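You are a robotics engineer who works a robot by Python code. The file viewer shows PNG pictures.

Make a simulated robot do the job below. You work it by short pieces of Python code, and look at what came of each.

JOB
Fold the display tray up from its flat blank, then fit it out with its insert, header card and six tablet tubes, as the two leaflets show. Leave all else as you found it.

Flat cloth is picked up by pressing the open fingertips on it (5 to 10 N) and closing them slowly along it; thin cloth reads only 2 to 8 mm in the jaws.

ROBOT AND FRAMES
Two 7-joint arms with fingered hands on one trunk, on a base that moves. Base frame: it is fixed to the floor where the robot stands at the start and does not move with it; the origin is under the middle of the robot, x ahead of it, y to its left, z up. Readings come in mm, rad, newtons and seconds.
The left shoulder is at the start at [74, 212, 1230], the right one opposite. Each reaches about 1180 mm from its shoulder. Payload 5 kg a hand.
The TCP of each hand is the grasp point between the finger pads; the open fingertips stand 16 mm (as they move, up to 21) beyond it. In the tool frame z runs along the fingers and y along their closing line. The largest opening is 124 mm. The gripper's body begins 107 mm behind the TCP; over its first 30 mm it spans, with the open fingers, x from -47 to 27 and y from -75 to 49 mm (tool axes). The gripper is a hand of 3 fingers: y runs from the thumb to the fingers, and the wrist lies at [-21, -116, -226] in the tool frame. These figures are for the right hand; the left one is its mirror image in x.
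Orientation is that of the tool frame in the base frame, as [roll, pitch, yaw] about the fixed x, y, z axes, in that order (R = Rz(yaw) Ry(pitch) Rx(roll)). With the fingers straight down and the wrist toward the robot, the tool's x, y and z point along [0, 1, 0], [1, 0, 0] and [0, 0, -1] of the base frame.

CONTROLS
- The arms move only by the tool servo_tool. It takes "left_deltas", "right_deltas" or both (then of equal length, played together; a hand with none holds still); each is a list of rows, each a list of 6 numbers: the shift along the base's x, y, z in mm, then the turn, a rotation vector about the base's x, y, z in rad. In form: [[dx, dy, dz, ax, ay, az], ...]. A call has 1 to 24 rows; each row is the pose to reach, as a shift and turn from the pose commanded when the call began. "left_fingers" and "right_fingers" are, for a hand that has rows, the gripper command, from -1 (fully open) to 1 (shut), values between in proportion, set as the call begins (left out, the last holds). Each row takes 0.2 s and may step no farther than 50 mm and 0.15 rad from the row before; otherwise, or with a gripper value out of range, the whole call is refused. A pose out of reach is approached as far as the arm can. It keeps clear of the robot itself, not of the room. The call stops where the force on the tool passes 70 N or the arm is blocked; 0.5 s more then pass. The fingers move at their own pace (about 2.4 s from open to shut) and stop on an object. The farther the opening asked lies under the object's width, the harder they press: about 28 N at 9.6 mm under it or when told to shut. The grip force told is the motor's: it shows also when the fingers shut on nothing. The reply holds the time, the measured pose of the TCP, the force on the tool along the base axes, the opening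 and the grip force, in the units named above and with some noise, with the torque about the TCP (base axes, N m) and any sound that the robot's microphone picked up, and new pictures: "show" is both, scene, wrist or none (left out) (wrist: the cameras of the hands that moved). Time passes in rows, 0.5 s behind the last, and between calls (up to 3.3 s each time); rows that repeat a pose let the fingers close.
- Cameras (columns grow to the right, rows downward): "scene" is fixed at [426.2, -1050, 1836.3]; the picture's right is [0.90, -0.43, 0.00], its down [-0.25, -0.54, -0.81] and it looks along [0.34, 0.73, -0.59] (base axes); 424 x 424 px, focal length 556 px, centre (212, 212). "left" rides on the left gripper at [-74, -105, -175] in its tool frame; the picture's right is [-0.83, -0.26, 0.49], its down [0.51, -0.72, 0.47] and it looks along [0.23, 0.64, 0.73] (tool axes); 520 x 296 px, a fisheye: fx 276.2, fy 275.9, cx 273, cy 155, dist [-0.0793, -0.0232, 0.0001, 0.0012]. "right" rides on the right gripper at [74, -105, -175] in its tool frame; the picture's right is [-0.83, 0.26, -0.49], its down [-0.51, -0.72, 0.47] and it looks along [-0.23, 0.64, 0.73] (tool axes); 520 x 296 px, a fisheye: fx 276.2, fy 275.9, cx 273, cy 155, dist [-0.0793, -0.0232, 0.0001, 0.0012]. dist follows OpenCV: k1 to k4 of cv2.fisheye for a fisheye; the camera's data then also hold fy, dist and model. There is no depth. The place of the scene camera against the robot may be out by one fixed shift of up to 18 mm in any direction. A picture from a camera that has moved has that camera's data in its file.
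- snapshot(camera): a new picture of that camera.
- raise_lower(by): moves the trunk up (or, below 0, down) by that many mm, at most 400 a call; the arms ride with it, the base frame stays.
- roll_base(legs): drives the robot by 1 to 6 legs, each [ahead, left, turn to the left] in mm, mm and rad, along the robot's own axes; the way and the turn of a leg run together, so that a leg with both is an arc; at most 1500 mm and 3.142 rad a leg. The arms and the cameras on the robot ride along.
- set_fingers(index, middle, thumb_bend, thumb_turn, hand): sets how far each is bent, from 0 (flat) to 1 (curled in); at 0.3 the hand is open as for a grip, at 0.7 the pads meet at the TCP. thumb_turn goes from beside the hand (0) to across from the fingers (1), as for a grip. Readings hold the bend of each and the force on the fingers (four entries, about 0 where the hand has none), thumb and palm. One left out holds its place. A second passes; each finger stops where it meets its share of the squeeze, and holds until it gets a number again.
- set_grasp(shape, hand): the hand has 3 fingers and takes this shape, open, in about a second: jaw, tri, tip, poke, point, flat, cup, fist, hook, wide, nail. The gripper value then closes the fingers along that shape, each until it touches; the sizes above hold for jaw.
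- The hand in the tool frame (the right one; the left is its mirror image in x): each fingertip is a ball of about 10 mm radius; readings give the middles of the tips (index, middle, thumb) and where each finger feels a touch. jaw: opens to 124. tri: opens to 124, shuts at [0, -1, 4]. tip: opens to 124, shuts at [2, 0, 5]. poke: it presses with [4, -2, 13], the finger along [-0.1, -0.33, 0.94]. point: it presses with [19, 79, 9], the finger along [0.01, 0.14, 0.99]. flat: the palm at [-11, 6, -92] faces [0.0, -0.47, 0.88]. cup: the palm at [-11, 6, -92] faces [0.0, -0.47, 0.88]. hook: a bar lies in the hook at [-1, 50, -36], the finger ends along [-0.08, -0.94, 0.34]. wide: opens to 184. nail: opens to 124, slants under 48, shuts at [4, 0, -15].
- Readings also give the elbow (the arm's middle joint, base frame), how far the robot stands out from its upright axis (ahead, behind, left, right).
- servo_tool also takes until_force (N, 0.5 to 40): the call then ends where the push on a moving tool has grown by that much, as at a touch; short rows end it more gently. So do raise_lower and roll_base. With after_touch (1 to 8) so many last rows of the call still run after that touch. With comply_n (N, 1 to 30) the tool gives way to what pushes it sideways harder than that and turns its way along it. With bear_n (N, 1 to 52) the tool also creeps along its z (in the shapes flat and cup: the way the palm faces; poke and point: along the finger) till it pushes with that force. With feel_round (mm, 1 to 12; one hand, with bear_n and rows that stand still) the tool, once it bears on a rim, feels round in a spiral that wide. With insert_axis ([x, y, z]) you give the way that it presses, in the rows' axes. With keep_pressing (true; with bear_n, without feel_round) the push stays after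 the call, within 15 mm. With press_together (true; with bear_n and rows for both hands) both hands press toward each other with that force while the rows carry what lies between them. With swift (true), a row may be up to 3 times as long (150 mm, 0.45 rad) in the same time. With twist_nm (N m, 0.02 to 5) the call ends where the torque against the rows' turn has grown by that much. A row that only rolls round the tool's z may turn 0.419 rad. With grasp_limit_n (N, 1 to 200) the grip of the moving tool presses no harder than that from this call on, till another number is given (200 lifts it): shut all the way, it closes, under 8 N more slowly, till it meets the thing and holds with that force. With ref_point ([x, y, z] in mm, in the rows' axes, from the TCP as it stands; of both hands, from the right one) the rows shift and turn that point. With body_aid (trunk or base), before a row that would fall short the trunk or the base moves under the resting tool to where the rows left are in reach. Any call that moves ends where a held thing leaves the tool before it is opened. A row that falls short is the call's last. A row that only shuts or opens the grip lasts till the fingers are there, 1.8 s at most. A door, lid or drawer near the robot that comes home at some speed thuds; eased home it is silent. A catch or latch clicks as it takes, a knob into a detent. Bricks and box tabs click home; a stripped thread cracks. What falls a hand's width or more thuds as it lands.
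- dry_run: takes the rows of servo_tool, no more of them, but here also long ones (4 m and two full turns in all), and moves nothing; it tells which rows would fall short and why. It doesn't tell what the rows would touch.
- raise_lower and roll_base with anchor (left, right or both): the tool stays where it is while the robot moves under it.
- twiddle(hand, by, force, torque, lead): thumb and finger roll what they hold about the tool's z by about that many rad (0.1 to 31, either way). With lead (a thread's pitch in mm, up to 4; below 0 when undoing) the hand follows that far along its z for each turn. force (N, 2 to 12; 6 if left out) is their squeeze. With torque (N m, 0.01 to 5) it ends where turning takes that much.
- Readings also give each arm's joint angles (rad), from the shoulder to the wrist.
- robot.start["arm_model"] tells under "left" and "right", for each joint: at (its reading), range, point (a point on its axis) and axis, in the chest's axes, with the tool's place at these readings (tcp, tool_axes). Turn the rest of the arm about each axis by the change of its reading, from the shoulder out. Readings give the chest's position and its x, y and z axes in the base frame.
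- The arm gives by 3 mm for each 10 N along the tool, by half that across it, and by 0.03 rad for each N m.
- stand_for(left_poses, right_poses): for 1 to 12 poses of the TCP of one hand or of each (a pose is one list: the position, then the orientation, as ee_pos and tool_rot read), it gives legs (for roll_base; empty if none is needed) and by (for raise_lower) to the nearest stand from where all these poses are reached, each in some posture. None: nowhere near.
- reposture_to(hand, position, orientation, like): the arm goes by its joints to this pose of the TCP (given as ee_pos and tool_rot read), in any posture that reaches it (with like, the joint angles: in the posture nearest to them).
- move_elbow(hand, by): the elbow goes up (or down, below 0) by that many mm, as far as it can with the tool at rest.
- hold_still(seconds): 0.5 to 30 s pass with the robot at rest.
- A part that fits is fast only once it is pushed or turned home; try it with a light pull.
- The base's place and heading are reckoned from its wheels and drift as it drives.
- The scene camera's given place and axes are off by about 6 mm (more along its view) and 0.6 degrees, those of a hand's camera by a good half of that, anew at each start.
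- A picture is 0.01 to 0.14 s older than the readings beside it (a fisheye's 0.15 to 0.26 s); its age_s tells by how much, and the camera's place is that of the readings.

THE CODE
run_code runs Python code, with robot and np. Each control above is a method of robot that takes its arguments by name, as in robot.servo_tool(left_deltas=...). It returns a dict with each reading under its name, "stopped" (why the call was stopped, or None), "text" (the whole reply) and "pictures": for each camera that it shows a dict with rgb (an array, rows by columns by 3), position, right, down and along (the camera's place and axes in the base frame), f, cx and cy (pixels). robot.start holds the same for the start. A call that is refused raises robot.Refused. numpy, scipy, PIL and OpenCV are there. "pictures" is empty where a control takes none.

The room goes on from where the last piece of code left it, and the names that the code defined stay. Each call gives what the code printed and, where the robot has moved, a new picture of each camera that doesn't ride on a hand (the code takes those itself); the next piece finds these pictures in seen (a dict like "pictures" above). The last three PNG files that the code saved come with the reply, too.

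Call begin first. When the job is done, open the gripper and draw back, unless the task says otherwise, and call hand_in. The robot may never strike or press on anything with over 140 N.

Request:
begin()

```text
The code runs in /workdir/runs/start0.
time: 0.0
left_ee_pos: [654.3, 151.9, 1117.3]
left_tool_rot: [-3.141, -0.002, 1.571]
left_ft_force: [0.3, -0.7, 0.3]
left_ft_torque: [0.0, 0.01, 0.01]
left_gripper_width: 123.8
left_grasp_force: 0.1
left_shape: jaw
left_bend: [0.3, 0.3, 0.3, 0.97]
left_finger forces: [0.0, 0.0, 0.0, 0.0, 0.0, 0.0]
left_fingertips: [[-8.7, 70.8, 4.7], [15.6, 71.1, 5.2], [-0.2, -71.9, 2.4]]
left_joint angles: [1.574, 0.717, -0.698, 2.204, 0.897, -1.939, 0.99]
left_elbow: [417.9, 506.9, 1078.0]
right_ee_pos: [584.0, -463.5, 1192.2]
right_tool_rot: [3.141, -0.002, 1.57]
right_ft_force: [0.6, -0.3, 0.5]
right_ft_torque: [-0.04, 0.02, 0.01]
right_gripper_width: 123.7
right_grasp_force: 0.1
right_shape: jaw
right_bend: [0.3, 0.3, 0.3, 0.97]
right_finger forces: [0.0, 0.0, 0.1, 0.0, 0.1, 0.0]
right_fingertips: [[8.4, 71.2, 3.9], [-15.7, 72.3, 5.0], [0.2, -71.4, 2.0]]
right_joint angles: [0.719, 1.679, 0.143, 2.114, 1.515, -1.286, 0.581]
right_elbow: [91.6, -688.9, 1293.7]
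trunk travel left (down, up): [-425.0, 138.0]
robot x, y, heading: [-3.3, 1.1, -0.001]
stands out: [751.0, 262.0, 602.0, 771.0]
chest position: [56.0, 1.5, 1239.2]
chest axes: [[0.8839, 0.0, -0.4677], [0.0, 1.0, 0.0], [0.4677, 0.0, 0.8839]]
at 0 s; pictures: scene
```

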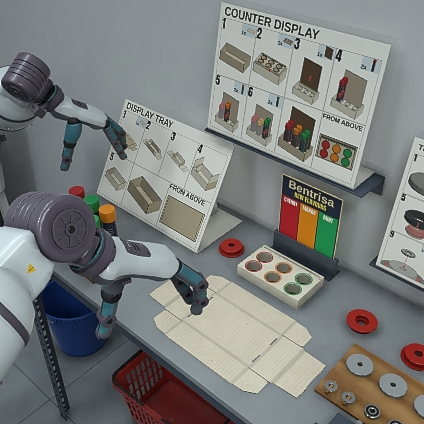

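```python
from PIL import Image
import cv2, json
print(robot.start.keys())
print(json.dumps(robot.start['arm_model'], default=str)[:3000])
def save(p,name,s=2):
    im=Image.fromarray(p['rgb']); im=im.resize((im.width*s,im.height*s),Image.LANCZOS); im.save(name)
P={}
for c in ['scene','left','right']:
    r=robot.snapshot(camera=c)
    p=r['pictures'][c]; P[c]=p
    print({k:v for k,v in p.items() if k!='rgb'})
    save(p,c+'.png',3 if c=='scene' else 2)
```

```text
dict_keys(['stopped', 'text', 'time', 'left_ee_pos', 'left_tool_rot', 'left_ft_force', 'left_ft_torque', 'left_gripper_width', 'left_grasp_force', 'left_shape', 'left_bend', 'left_finger forces', 'left_fingertips', 'left_joint angles', 'left_elbow', 'right_ee_pos', 'right_tool_rot', 'right_ft_force', 'right_ft_torque', 'right_gripper_width', 'right_grasp_force', 'right_shape', 'right_bend', 'right_finger forces', 'right_fingertips', 'right_joint angles', 'right_elbow', 'trunk travel left (down, up)', 'robot x, y, heading', 'stands out', 'chest position', 'chest axes', 'pictures', 'arm_model'])
{"left": {"at": [1.57359, 0.71646, -0.69848, 2.20505, 0.89762, -1.93889, 0.9896], "range": [[-1.15192, 2.96706], [-0.40143, 2.56563], [-2.56563, 2.56563], [0.03491, 2.51327], [-2.86234, 2.86234], [-2.00713, 2.00713], [-3.00197, 3.00197]], "point": [[20.0, 127.9, 0.0], [20.0, 211.7, 0.0], [128.2, 306.0, 0.3], [395.8, 508.5, 28.6], [411.3, 407.0, 132.1], [378.7, 172.9, 317.2], [428.5, 172.9, 293.9]], "axis": [[0.0, -1.0, 0.0], [-0.0028, 0.0, 1.0], [-0.7541, -0.6568, -0.0021], [0.5048, -0.5775, -0.6416], [0.1084, 0.7798, -0.6166], [-0.3548, -0.5491, -0.7567], [-0.9054, 0.0001, 0.4245]], "slides": [false, false, false, false, false, false, false], "tcp": [586.5, 151.5, 172.1], "tool_axes": [[0.0, 1.0, -0.0001], [0.8839, 0.0001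, 0.4676], [0.4676, -0.0001, -0.8839]]}, "right": {"at": [0.71855, 1.67883, 0.14347, 2.11377, 1.51442, -1.28613, 0.58102], "range": [[-1.15192, 2.96706], [-0.40143, 2.56563], [-2.56563, 2.56563], [0.03491, 2.51327], [-2.86234, 2.86234], [-2.00713, 2.00713], [-3.00197, 3.00197]], "point": [[20.0, -128.0, 0.0], [20.0, -211.7, 0.0], [9.8, -354.4, 11.6], [9.4, -686.8, 66.1], [103.3, -642.6, 168.5], [281.8, -484.4, 350.9], [331.7, -484.4, 327.6]], "axis": [[0.0, -1.0, 0.0], [-0.7528, 0.0, -0.6583], [-0.071, -0.9942, 0.0812], [-0.7553, 0.1068, 0.6466], [0.5945, 0.5269, 0.6074], [0.2328, -0.8359, 0.4971], [0.9056, 0.0, -0.4241]], "slides": [false, false, false, false, false, false, false], "tcp": [489.7, -463.1, 205.8], "tool_axes": [[0.0, 1.0, 0.0], [0.8837, 0.0, 0.468], [0.468, 0.0, -0.8837]]}}
{'position': array([  426.2, -1050. ,  1836.3]), 'right': array([ 0.9047, -0.426 ,  0.    ]), 'down': array([-0.2523, -0.5358, -0.8057]), 'along': array([ 0.3433,  0.729 , -0.5923]), 'f': 555.8, 'cx': 212.0, 'cy': 212.0, 'age_s': 0.071}
{'position': array([ 550.4,   78.6, 1292.6]), 'right': array([-0.2603, -0.8304, -0.4926]), 'down': array([-0.7218,  0.5062, -0.4719]), 'along': array([ 0.6413,  0.2328, -0.7312]), 'f': 276.2, 'cx': 273.0, 'cy': 155.0, 'fy': 275.9, 'dist': array([-0.0793, -0.0232,  0.0001,  0.0012]), 'model': 'fisheye', 'age_s': 0.235}
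{'position': array([ 479.8, -389.1, 1367.5]), 'right': array([ 0.262 , -0.8301,  0.4922]), 'down': array([-0.7218, -0.5071, -0.471 ]), 'along': array([ 0.6406, -0.2318, -0.732 ]), 'f': 276.2, 'cx': 273.0, 'cy': 155.0, 'fy': 275.9, 'dist': array([-0.0793, -0.0232,  0.0001,  0.0012]), 'model': 'fisheye', 'age_s': 0.248}
at 0 s; pictures: scene.png, left.png, right.png
```

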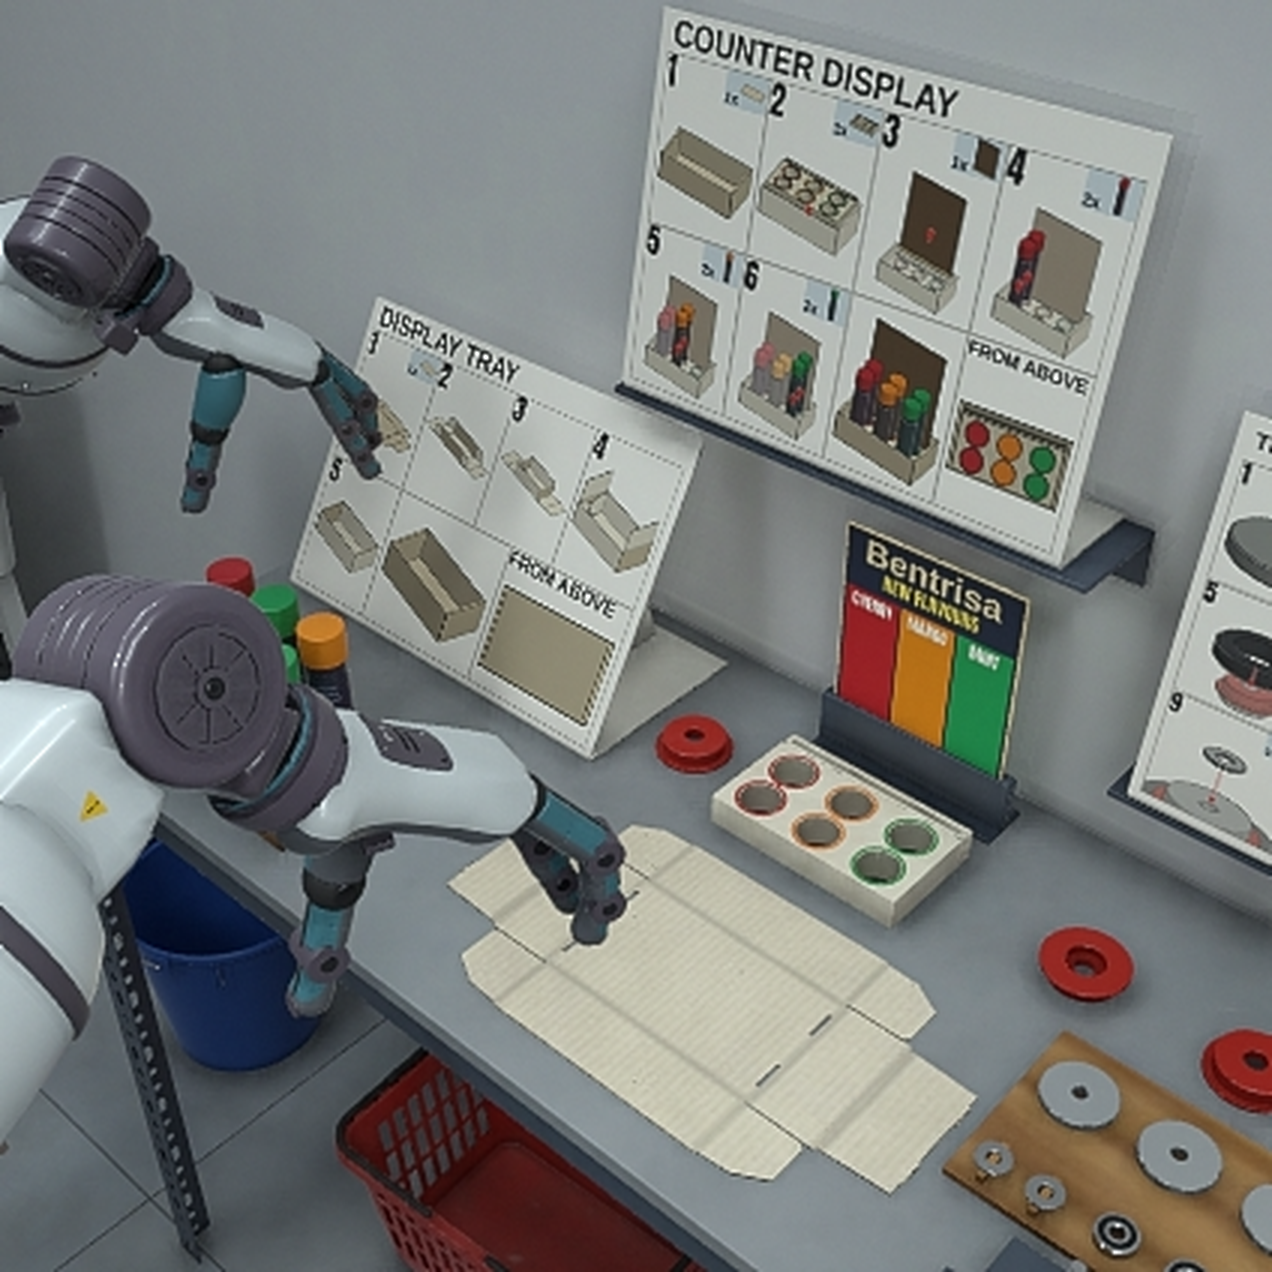

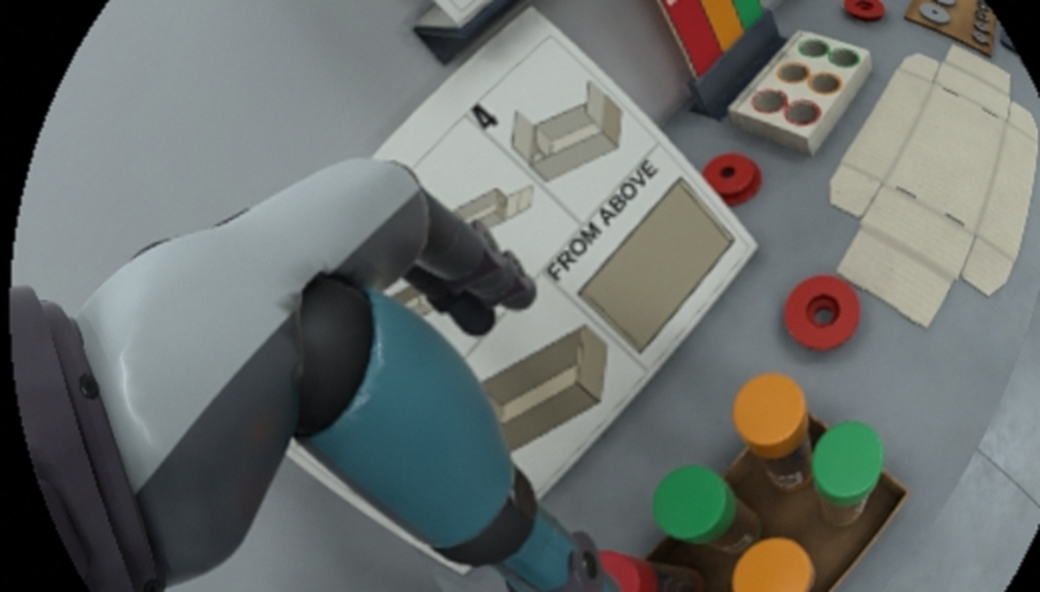

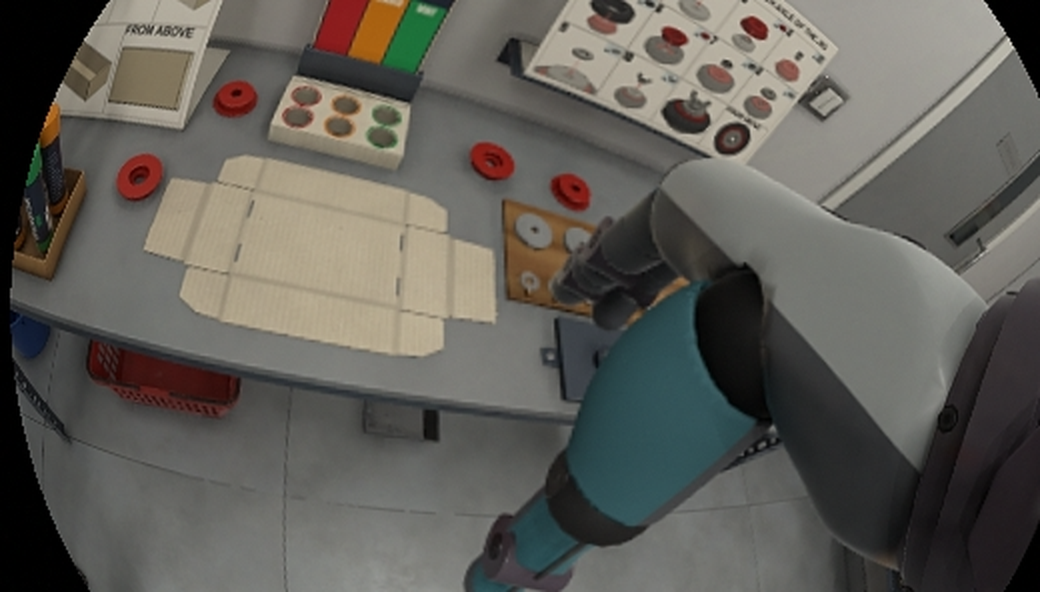

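```python
from scipy.spatial.transform import Rotation as Rot
import pickle
def ray(p,u,v):
    if p.get('model')=='fisheye':
        x=(u-p['cx'])/p['f']; y=(v-p['cy'])/p['fy']
        thd=np.hypot(x,y); k=p['dist']; th=thd
        for _ in range(30):
            f=th*(1+k[0]*th**2+k[1]*th**4+k[2]*th**6+k[3]*th**8)-thd
            df=1+3*k[0]*th**2+5*k[1]*th**4+7*k[2]*th**6+9*k[3]*th**8
            th-=f/df
        s=np.sin(th)/max(thd,1e-9)
        d=np.array([x*s,y*s,np.cos(th)])
    else:
        d=np.array([(u-p['cx'])/p['f'],(v-p['cy'])/p['f'],1.]); d/=np.linalg.norm(d)
    return d[0]*np.array(p['right'])+d[1]*np.array(p['down'])+d[2]*np.array(p['along'])
def proj(p,X):
    X=np.asarray(X,float); D=X-np.array(p['position'])
    x=D@np.array(p['right']); y=D@np.array(p['down']); z=D@np.array(p['along'])
    if p.get('model')=='fisheye':
        r=np.hypot(x,y); th=np.arctan2(r,z); k=p['dist']
        thd=th*(1+k[0]*th**2+k[1]*th**4+k[2]*th**6+k[3]*th**8)
        thd=np.where(th>1.45,99,thd)
        s=thd/np.maximum(r,1e-9)
        return np.stack([p['cx']+p['f']*x*s,p['cy']+p['fy']*y*s],-1)
    return np.stack([p['cx']+p['f']*x/z,p['cy']+p['f']*y/z],-1)
def onz(p,u,v,z):
    d=ray(p,u,v); o=np.array(p['position']); return o+d*(z-o[2])/d[2]
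def tri(obs):
    A=np.zeros((3,3)); b=np.zeros(3)
    for p,u,v in obs:
        d=ray(p,u,v); M=np.eye(3)-np.outer(d,d); A+=M; b+=M@np.array(p['position'])
    X=np.linalg.solve(A,b)
    res=[np.linalg.norm(np.cross(X-np.array(p['position']),ray(p,u,v))) for p,u,v in obs]
    return X.round(1),np.round(res,1)
def S(u,v,s): return ((u+.5)/s-.5,(v+.5)/s-.5)
def ortho(p,z,xr,yr,s=2,name=None,grid=50):
    # top view: up = +x, left = +y
    xs=np.arange(xr[1],xr[0],-1/s); ys=np.arange(yr[1],yr[0],-1/s)
    X,Y=np.meshgrid(xs,ys,indexing='ij')
    uv=proj(p,np.stack([X,Y,np.full_like(X,z)],-1)).astype(np.float32)
    im=cv2.remap(p['rgb'],uv[...,0],uv[...,1],cv2.INTER_CUBIC)
    im=np.ascontiguousarray(im)
    if grid:
        for x in np.arange(np.ceil(xr[0]/grid)*grid,xr[1],grid):
            r=int(round((xr[1]-x)*s)); 
            cv2.putText(im,str(int(x)),(2,r-2),0,0.4,(255,255,0),1)
            for y in np.arange(np.ceil(yr[0]/grid)*grid,yr[1],grid):
                c=int(round((yr[1]-y)*s)); cv2.drawMarker(im,(c,r),(0,0,255),cv2.MARKER_CROSS,7,1)
        for y in np.arange(np.ceil(yr[0]/grid)*grid,yr[1],grid):
            c=int(round((yr[1]-y)*s)); cv2.putText(im,str(int(y)),(c+2,12),0,0.4,(255,255,0),1)
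    if name: Image.fromarray(im).save(name)
    return im
pts={'c1':((447,883),(926,324),(145,250)),'c2':((892,1192),(1011,75),(496,322)),'c3':((976,1098),(952,45),(495,250))}
for k,(a,b,c) in pts.items():
    print(k,tri([(P['scene'],*S(*a,3)),(P['left'],*S(*b,2)),(P['right'],*S(*c,2))]), tri([(P['left'],*S(*b,2)),(P['right'],*S(*c,2))]))
```

```text
c1 (array([697.9, -98. , 862.4]), array([6.4, 5.1, 2.3])) (array([695.8, -98.9, 859.3]), array([2.1, 2.1]))
c2 (array([ 866.5, -500.5,  862.4]), array([9.1, 9.2, 4.6])) (array([ 855.3, -493.4,  870.3]), array([3.6, 3.6]))
c3 (array([ 967.4, -459.4,  859.1]), array([6.4, 6.4, 1.9])) (array([ 960.2, -456.7,  862.2]), array([2.7, 2.7]))
at 0 s; pictures: none, as the robot has not moved
```

```python
ortho(P['right'],860,(500,1250),(-850,350),1,'o_r.png',100)
ortho(P['scene'],860,(500,1250),(-850,350),1,'o_s.png',100)
ortho(P['left'],860,(500,1250),(-850,350),1,'o_l.png',100);
```

```text
at 0 s; pictures: o_r.png, o_s.png, o_l.png
```

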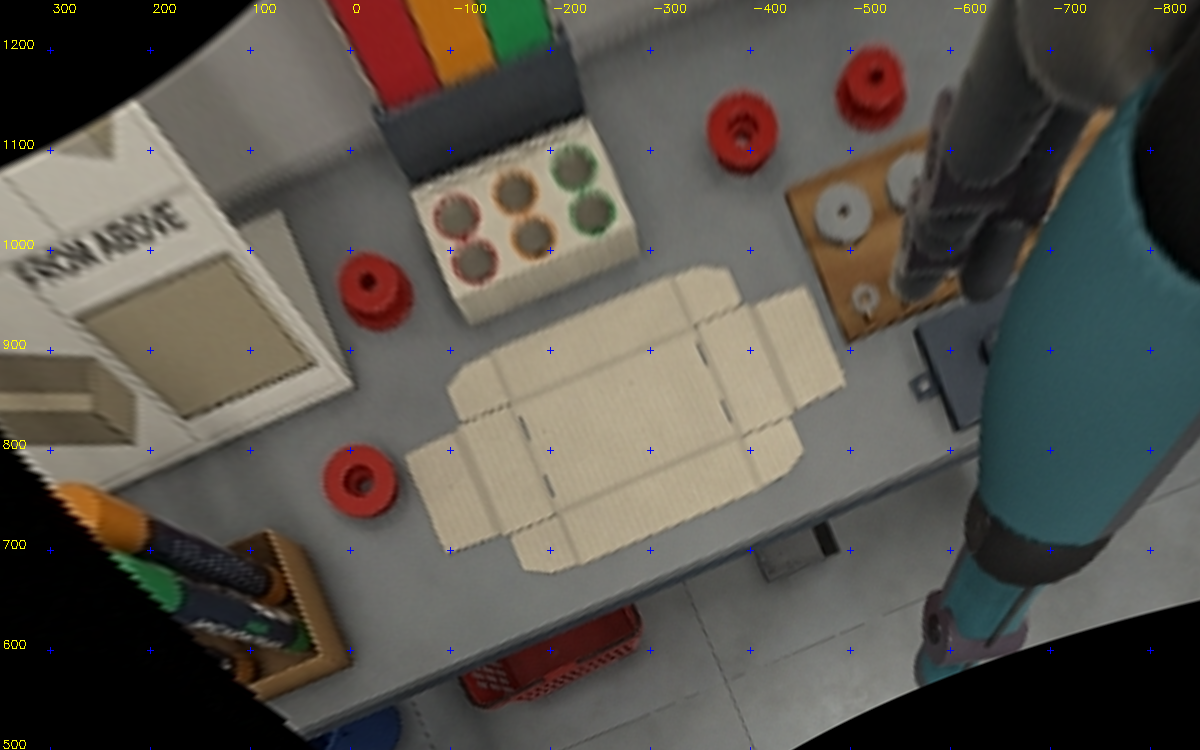

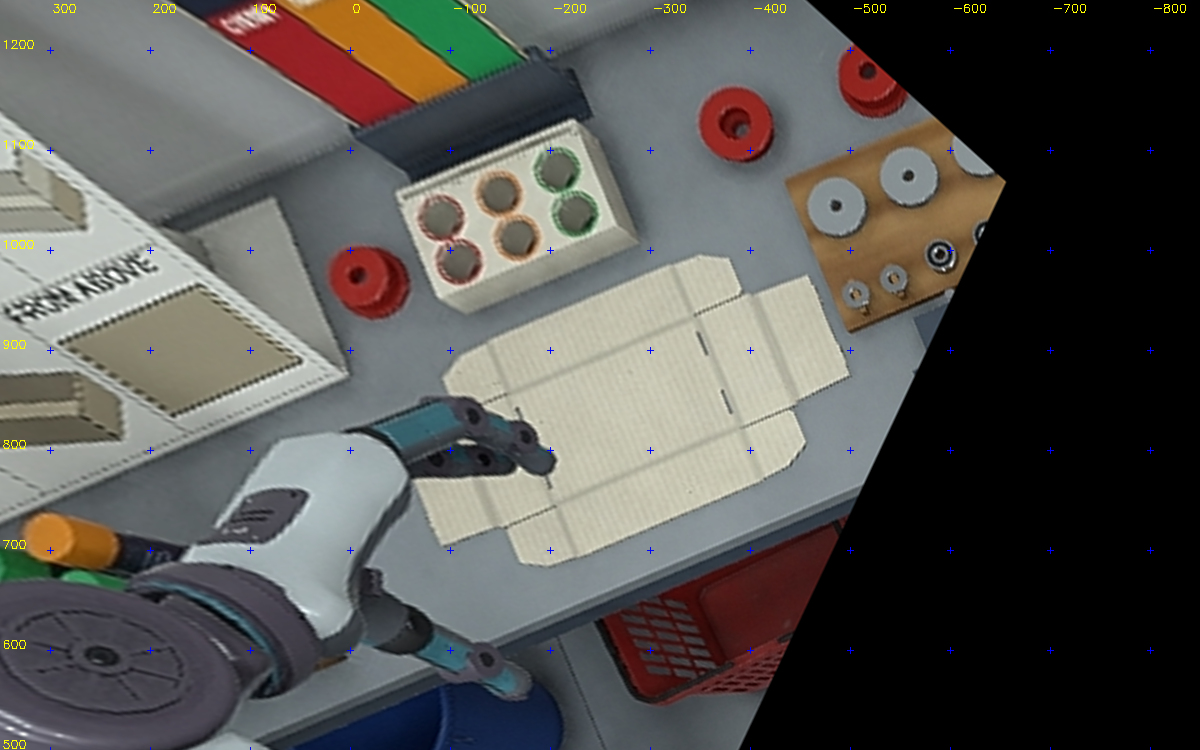

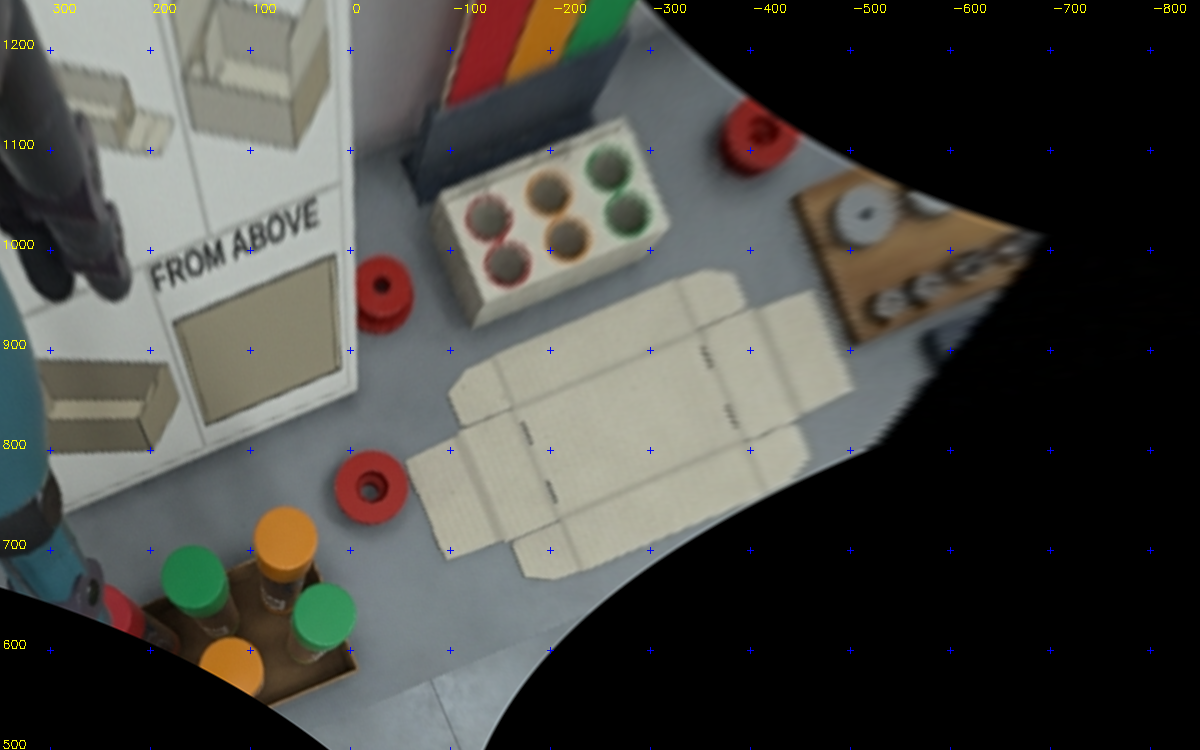

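```python
L={'TL':((378,298),(290,452)),'TR':((703,432),(531,8)),'BR':((592,757),(758,245)),'BL':((290,580),(465,573))}
for k,(a,b) in L.items():
    print(k,tri([(P['scene'],*S(*a,3)),(P['left'],*S(*b,2))]))
# helpers
last=robot.start
def RR(rpy): return Rot.from_euler('xyz',rpy).as_matrix()
def pose(h,r=None):
    r=r or last
    return np.array(r[h+'_ee_pos'],float),RR(r[h+'_tool_rot'])
CAM={'left':dict(p=np.array([-74,-105,-175.])),'right':dict(p=np.array([74,-105,-175.]))}
for h in CAM:
    p,R=pose(h); c=P[h]
    CAM[h]['p']=R.T@(c['position']-p); CAM[h]['R']=R.T@np.stack([c['right'],c['down'],c['along']],1)
    print(h,CAM[h])
im=Image.fromarray(P['scene']['rgb']).crop((200,0,400,195)).resize((1200,1170),Image.LANCZOS); im.save('a.png')
```

```text
TL (array([ 820.7,  441.7, 1078.3]), array([54.7, 54.7]))
TR (array([1008.5,   56.5, 1127. ]), array([7.1, 7.1]))
BR (array([867.8,  -5.8, 863.2]), array([7.9, 7.9]))
BL (array([701.1, 387.5, 861.7]), array([7.3, 7.3]))
left {'p': array([ -72.92809051, -104.01888766, -175.38459061]), 'R': array([[-0.83133051,  0.50540219,  0.23120652],
       [-0.26017812, -0.72141649,  0.64178091],
       [ 0.4910926 ,  0.47333938,  0.73128365]])}
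right {'p': array([  74.6674503 , -104.15539149, -175.21277433]), 'R': array([[-0.82890504, -0.50861561, -0.23275334],
       [ 0.26295359, -0.72167436,  0.64035073],
       [-0.49370304,  0.46955609,  0.73191559]])}
at 0 s; pictures: a.png
```

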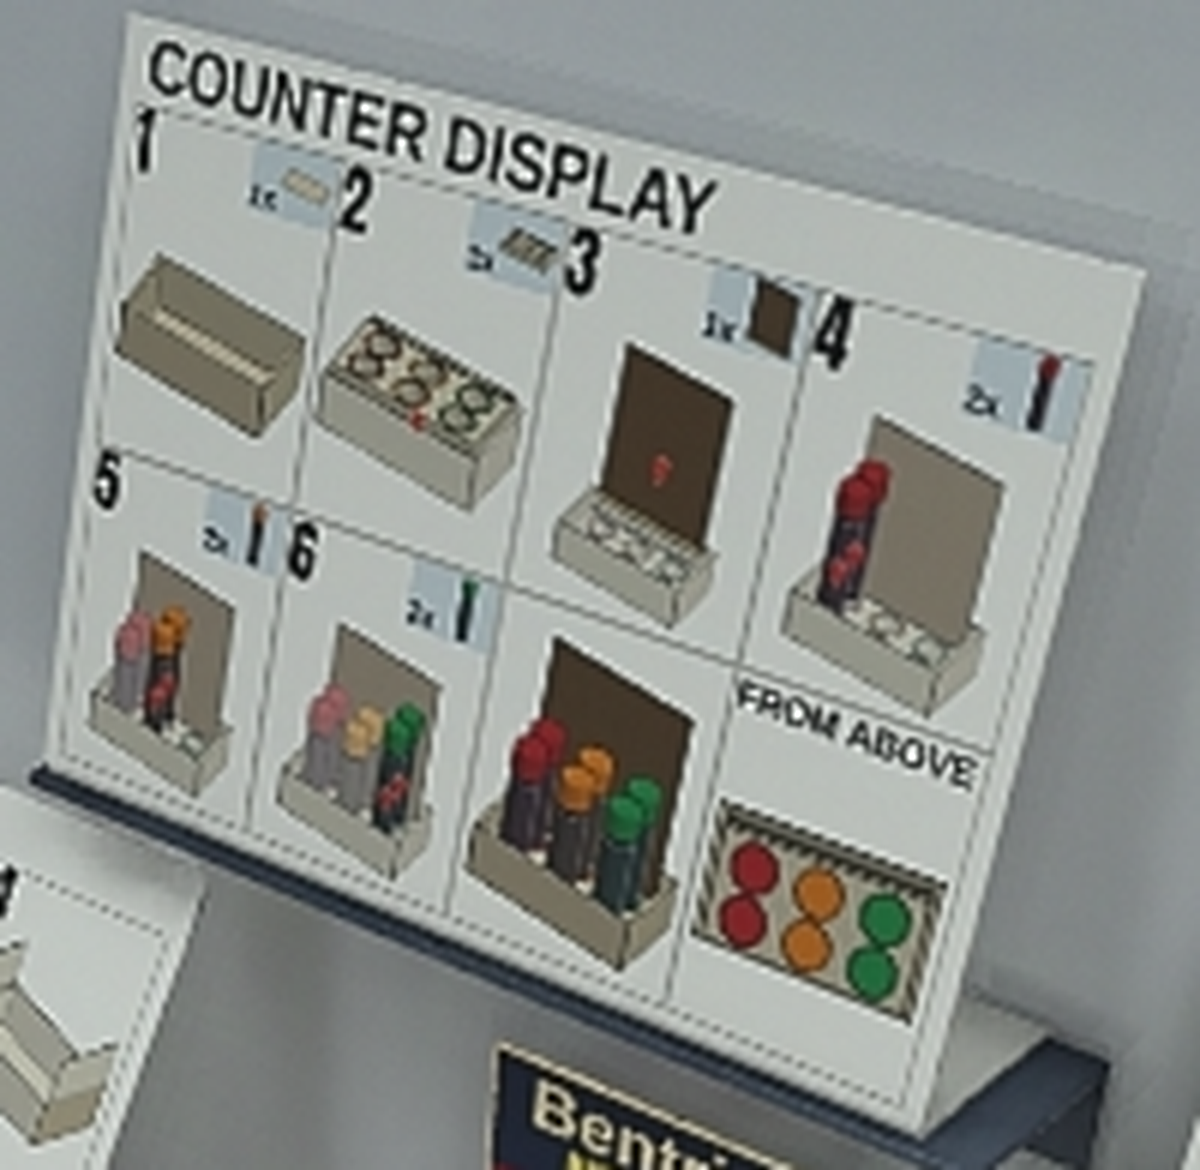

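```python
CMD={h:pose(h) for h in ['left','right']}
def upd(r,sync=None):
    global last
    last=r
    for h in (sync or []): CMD[h]=pose(h,r)
    return r
def rv(R): return Rot.from_matrix(R).as_rotvec()
def Rv(v): return Rot.from_rotvec(v).as_matrix()
def Rz(a): return Rv([0,0,a])
def brief(r,hs=('left','right')):
    s='t=%.1f stop=%s'%(r['time'],r['stopped'])
    for h in hs:
        s+='\n %s p=%s rpy=%s F=%s T=%s w=%s g=%s ff=%s'%(h[0],r[h+'_ee_pos'],r[h+'_tool_rot'],r[h+'_ft_force'],r[h+'_ft_torque'],r[h+'_gripper_width'],r[h+'_grasp_force'],r[h+'_finger forces'])
    print(s)
def rows_to(h,p,R,n):
    p0,R0=CMD[h]; dp=np.array(p)-p0; dr=rv(R@R0.T)
    return [list(map(float,np.r_[dp*(i+1)/n,dr*(i+1)/n])) for i in range(n)]
def nrows(h,p,R,step,rstep):
    p0,R0=CMD[h]
    return max(1,int(np.ceil(max(np.linalg.norm(np.array(p)-p0)/step,np.linalg.norm(rv(R@R0.T))/rstep))))
def mv(tg,step=40,rstep=0.12,quiet=False,hold=0,dry=False,**kw):
    # tg: {hand:(p,R)} ; straight-line move, split over calls
    tg={h:(np.array(CMD[h][0] if v[0] is None else v[0],float),CMD[h][1] if v[1] is None else v[1]) for h,v in tg.items()}
    n=max(nrows(h,p,R,step,rstep) for h,(p,R) in tg.items())
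    if dry:
        r=robot.dry_run(**{h+'_deltas':rows_to(h,p,R,min(n,24)) for h,(p,R) in tg.items()}); print(r['text']); return r
    while True:
        m=min(n,24-hold)
        a={}
        for h,(p,R) in tg.items():
            rows=rows_to(h,p,R,n)[:m]
            if m==n: rows+= [rows[-1]]*hold
            a[h+'_deltas']=rows
        r=robot.servo_tool(**a,**kw); upd(r)
        for h in tg:
            d=np.array(a[h+'_deltas'][-1]); CMD[h]=(CMD[h][0]+d[:3],Rv(d[3:])@CMD[h][1])
            pm,Rm=pose(h)
            if r['stopped'] or np.linalg.norm(pm-CMD[h][0])>12 or 'bear_n' in kw or 'comply_n' in kw: CMD[h]=(pm,Rm)
        n-=m
        if n<=0 or r['stopped']: break
    if not quiet: brief(r,list(tg))
    ex=extra(r)
    if ex: print('  >>',ex)
    return r
KN=('time:','left_','right_','trunk travel','robot x','stands out','chest ')
def extra(r): return ' | '.join(l for l in r['text'].split('\n') if not l.startswith(KN))
def snap(c,name=None,s=2):
    p=robot.snapshot(camera=c)['pictures'][c]; P[c]=p
    if name: save(p,name,s)
    return p
def planeview(p,O,ex,ey,w,h,s,name=None):
    us=np.arange(0,w,1/s); vs=np.arange(0,h,1/s); U,V=np.meshgrid(us,vs)
    X=np.array(O)+U[...,None]*np.array(ex)+V[...,None]*np.array(ey)
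    uv=proj(p,X).astype(np.float32); im=cv2.remap(p['rgb'],uv[...,0],uv[...,1],cv2.INTER_CUBIC)
    if name: Image.fromarray(im).save(name)
    return im
R0=CMD['left'][1]
r=mv({'left':([630,300,1110],Rz(0.55)@R0)})
print(r['text'])
robot.hold_still(seconds=0.5)
p=snap('left','left.png')
ex=np.array([167,-393,0.])/427; ey=-np.array([140,62,264.])/305
planeview(p,np.array([841,450,1127.])-15*ex-15*ey,ex,ey,460,340,3,'a.png');
```

```text
t=1.5 stop=None
 l p=[629.6, 299.7, 1107.8] rpy=[3.139, 0.002, 2.12] F=[0.6, -0.1, 0.1] T=[-0.01, -0.02, -0.01] w=123.8 g=0.1 ff=[0.0, 0.0, 0.0, 0.1, 0.0, 0.0]
  >> left joints allow a turn about the tool's z of: [4.363, -1.571]
time: 1.5
left_ee_pos: [629.6, 299.7, 1107.8]
left_tool_rot: [3.139, 0.002, 2.12]
left_ft_force: [0.6, -0.1, 0.1]
left_ft_torque: [-0.01, -0.02, -0.01]
left_gripper_width: 123.8
left_grasp_force: 0.1
left_shape: jaw
left_bend: [0.3, 0.3, 0.3, 0.97]
left_finger forces: [0.0, 0.0, 0.0, 0.1, 0.0, 0.0]
left_fingertips: [[-8.7, 70.8, 4.7], [15.6, 71.1, 5.2], [-0.2, -71.9, 2.4]]
left_joint angles: [1.812, 1.096, -1.019, 2.255, 1.009, -1.902, 1.466]
left_elbow: [316.5, 621.3, 1188.1]
right_ee_pos: [583.8, -463.0, 1192.6]
right_tool_rot: [3.139, -0.002, 1.57]
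right_ft_force: [0.3, 0.2, -0.4]
right_ft_torque: [0.0, 0.01, 0.03]
right_gripper_width: 123.7
right_grasp_force: 0.0
right_shape: jaw
right_bend: [0.3, 0.3, 0.3, 0.97]
right_finger forces: [0.1, 0.0, 0.0, 0.1, 0.1, 0.1]
right_fingertips: [[8.4, 71.2, 3.9], [-15.7, 72.3, 5.0], [0.2, -71.4, 2.0]]
right_joint angles: [0.719, 1.679, 0.145, 2.114, 1.515, -1.286, 0.581]
right_elbow: [95.2, -684.8, 1292.8]
left joints allow a turn about the tool's z of: [4.363, -1.571]
trunk travel left (down, up): [-425.0, 138.0]
robot x, y, heading: [-3.3, 1.2, -0.001]
stands out: [711.0, 262.0, 712.0, 771.0]
chest position: [55.1, 1.2, 1239.2]
chest axes: [[0.8837, -0.0003, -0.468], [0.0001, 1.0, -0.0004], [0.468, 0.0004, 0.8837]]
at 2 s; pictures: scene, left.png, a.png
```

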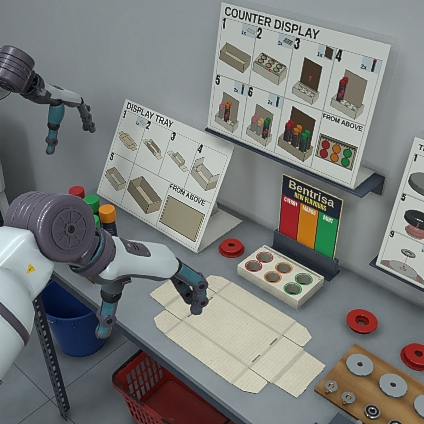

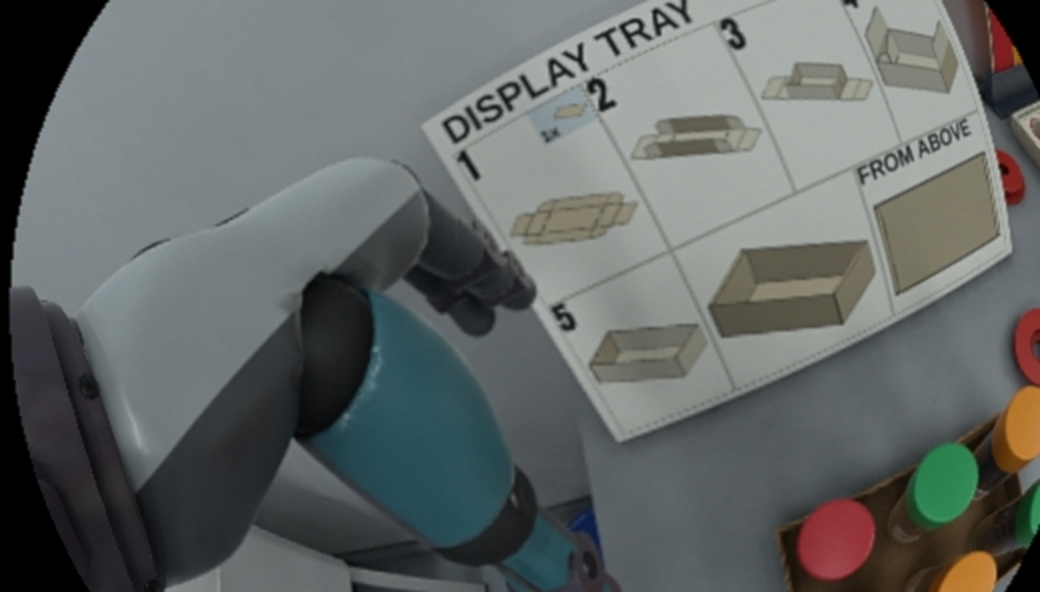

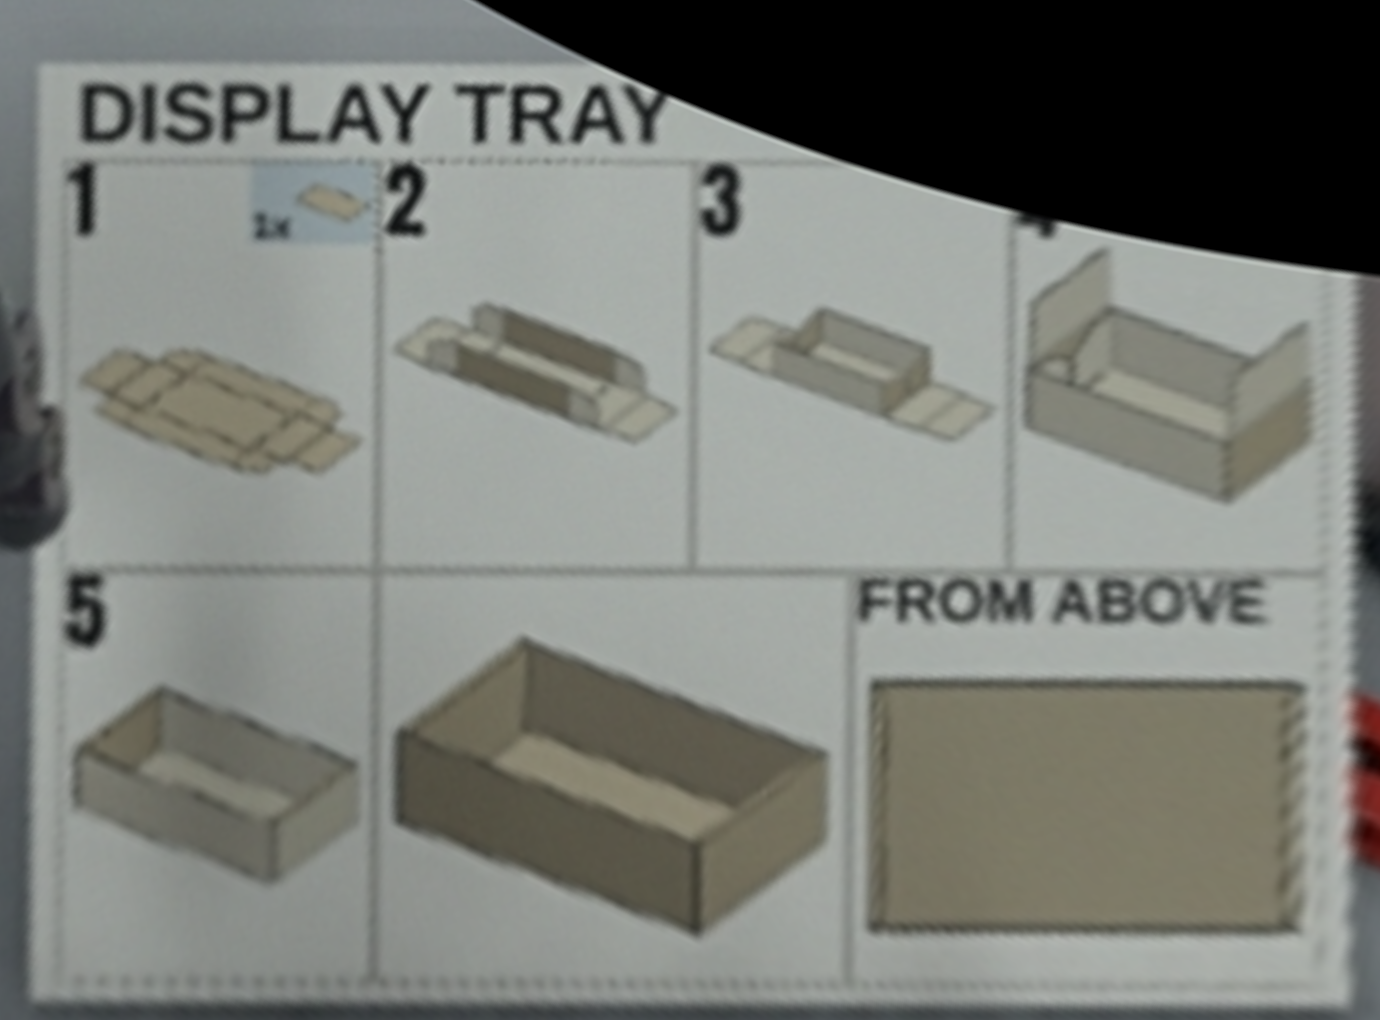

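```python
RD=np.array([[0,1,0],[1,0,0],[0,0,-1.]]).T
PL1=P['left']; PS0=P['scene']; PR0=P['right']
r=mv({'left':([580,260,1190],RD),'right':([580,-300,1190],RD)})
r=upd(robot.roll_base(legs=[[0,0,0.405],[0,-570,0]]),['left','right'])
print(r['text'])
snap('left','left.png'); snap('right','right.png');
```

```text
t=4.2 stop=None
 l p=[582.0, 259.0, 1189.5] rpy=[3.139, -0.001, 1.571] F=[0.0, 0.7, -0.2] T=[0.05, 0.01, 0.0] w=123.8 g=0.0 ff=[0.1, 0.0, 0.0, 0.0, 0.1, 0.1]
 r p=[579.1, -300.2, 1190.2] rpy=[3.141, -0.002, 1.57] F=[-0.1, -0.3, 0.3] T=[0.01, 0.0, -0.02] w=123.7 g=0.2 ff=[0.0, 0.1, 0.0, 0.0, 0.0, 0.0]
  >> left joints allow a turn about the tool's z of: [3.84, -1.92] | right joints allow a turn about the tool's z of: [2.269, -3.84]
time: 10.7
left_ee_pos: [657.0, -54.1, 1190.3]
left_tool_rot: [3.137, 0.0, 1.955]
left_ft_force: [0.7, -0.9, -1.0]
left_ft_torque: [0.01, 0.0, -0.01]
left_gripper_width: 123.8
left_grasp_force: 0.1
left_shape: jaw
left_bend: [0.3, 0.3, 0.3, 0.97]
left_finger forces: [0.0, 0.1, 0.0, 0.1, 0.1, 0.1]
left_fingertips: [[-8.7, 70.8, 4.7], [15.6, 71.1, 5.2], [-0.2, -71.9, 2.4]]
left_joint angles: [1.897, 1.157, -0.881, 2.313, 1.299, -1.714, 1.03]
left_elbow: [246.0, 189.1, 1218.2]
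right_ee_pos: [865.5, -573.9, 1190.3]
right_tool_rot: [-3.141, -0.002, 1.956]
right_ft_force: [0.8, -0.2, 0.0]
right_ft_torque: [0.04, 0.01, -0.01]
right_gripper_width: 123.7
right_grasp_force: 0.0
right_shape: jaw
right_bend: [0.3, 0.3, 0.3, 0.97]
right_finger forces: [0.0, 0.1, 0.0, 0.0, 0.0, 0.0]
right_fingertips: [[8.4, 71.2, 3.9], [-15.7, 72.3, 5.0], [0.2, -71.4, 2.0]]
right_joint angles: [0.346, 2.091, 0.403, 2.292, 1.56, -1.0, 1.025]
right_elbow: [578.5, -1036.3, 1472.6]
trunk travel left (down, up): [-424.0, 139.0]
robot x, y, heading: [214.1, -510.6, 0.38]
stands out: [676.0, 262.0, 727.0, 717.0]
chest position: [266.3, -491.8, 1238.5]
chest axes: [[0.8192, 0.3307, -0.4686], [-0.374, 0.9274, 0.0007], [0.4348, 0.1746, 0.8834]]
at 11 s; pictures: scene, left.png, right.png
```

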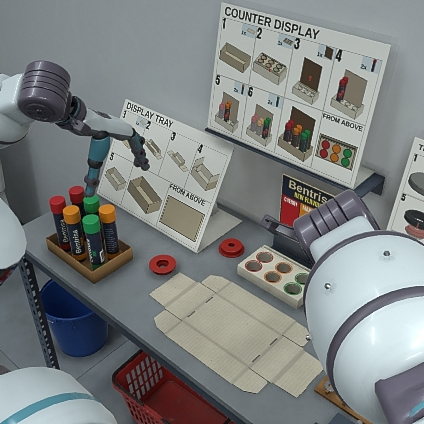

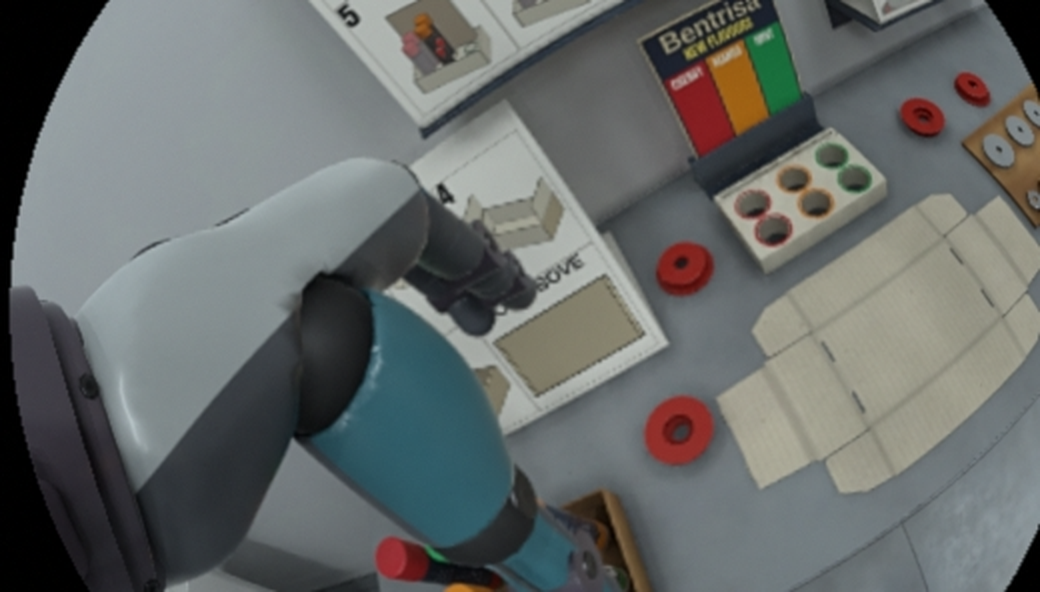

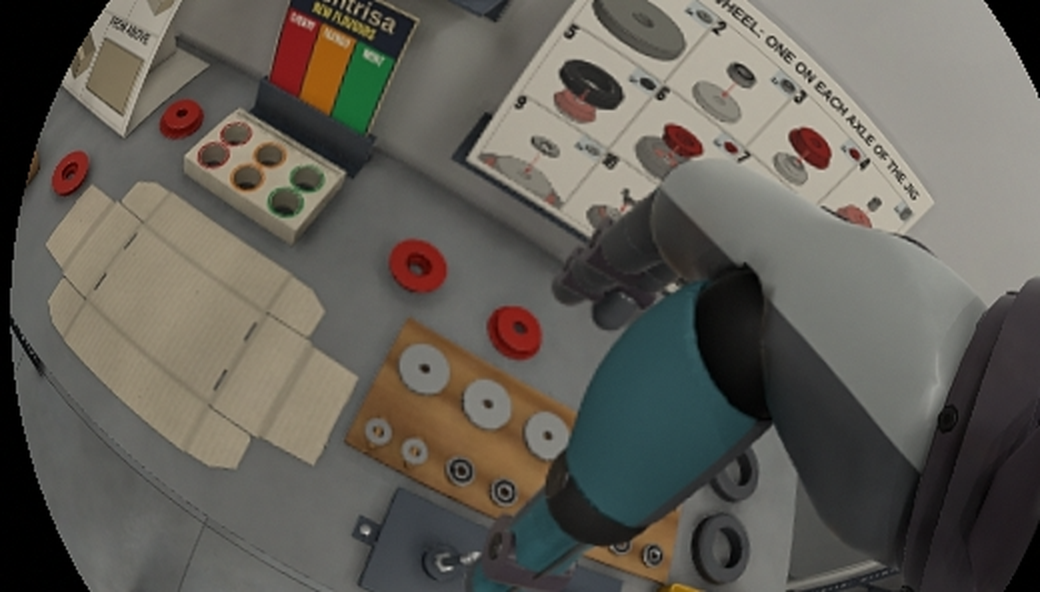

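```python
TH=0.385; O=np.array([832,-275,0.]); RW=Rz(TH)
def toW(p): return RW.T@(np.array(p,float)-O)
def toB(p): return RW@np.array(p,float)+O
def camW(p):
    q=dict(p); q['position']=toW(p['position'])
    for k in ['right','down','along']: q[k]=RW.T@np.array(p[k])
    return q
def wpose(h,r=None):
    p,R=pose(h,r); return toW(p),RW.T@R
def wcmd(h): return toW(CMD[h][0]),RW.T@CMD[h][1]
def snap(c,name=None,s=2):
    p=camW(robot.snapshot(camera=c)['pictures'][c]); P[c]=p
    if name: save(p,name,s)
    return p
def tips(h,r=None):
    r=r or last; p,R=wpose(h,r); return p+np.array(r[h+'_fingertips'])@R.T
def brief(r,hs=('left','right')):
    s='t=%.1f stop=%s'%(r['time'],r['stopped'])
    for h in hs:
        p,R=wpose(h,r)
        s+='\n %s p=%s F=%s T=%s w=%s g=%s ff=%s tips=%s'%(h[0],p.round(1).tolist(),(RW.T@np.array(r[h+'_ft_force'])).round(1).tolist(),(RW.T@np.array(r[h+'_ft_torque'])).round(2).tolist(),r[h+'_gripper_width'],r[h+'_grasp_force'],r[h+'_finger forces'],tips(h,r).round(1).tolist())
    print(s)
KN=('time:','left_ee','left_tool','left_ft','left_gr','left_sh','left_be','left_finger f','left_fingert','left_joint','left_elb','right_ee','right_tool','right_ft','right_gr','right_sh','right_be','right_finger f','right_fingert','right_joint','right_elb','trunk travel','robot x','stands out','chest ','left joints allow','right joints allow')
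def go(tg,**kw):
    return mv({h:(None if v[0] is None else toB(v[0]),None if v[1] is None else RW@v[1]) for h,v in tg.items()},**kw)
for c in ['left','right','scene']:
    p=snap(c); ortho(p,860,(-220,400),(-330,330),1.8,'o_%s.png'%c,50)
print(wpose('left'),wpose('right'), toW(last['chest position']))
```

```text
(array([ -79.22871241,  270.45262271, 1190.3       ]), array([[ 7.96326711e-04,  9.99989137e-01,  4.59263599e-03],
       [ 9.99999683e-01, -7.96318313e-04, -3.65723987e-06],
       [ 0.00000000e+00,  4.59263744e-03, -9.99989454e-01]])) (array([ -81.20687848, -289.60128261, 1190.3       ]), array([[-2.03672796e-04,  9.99999803e-01, -5.93060889e-04],
       [ 9.99997979e-01,  2.04858474e-04,  1.99987757e-03],
       [ 1.99999867e-03, -5.92652370e-04, -9.99997824e-01]])) [-605.71109421   11.52390345 1238.5       ]
at 11 s; pictures: o_left.png, o_right.png, o_scene.png
```

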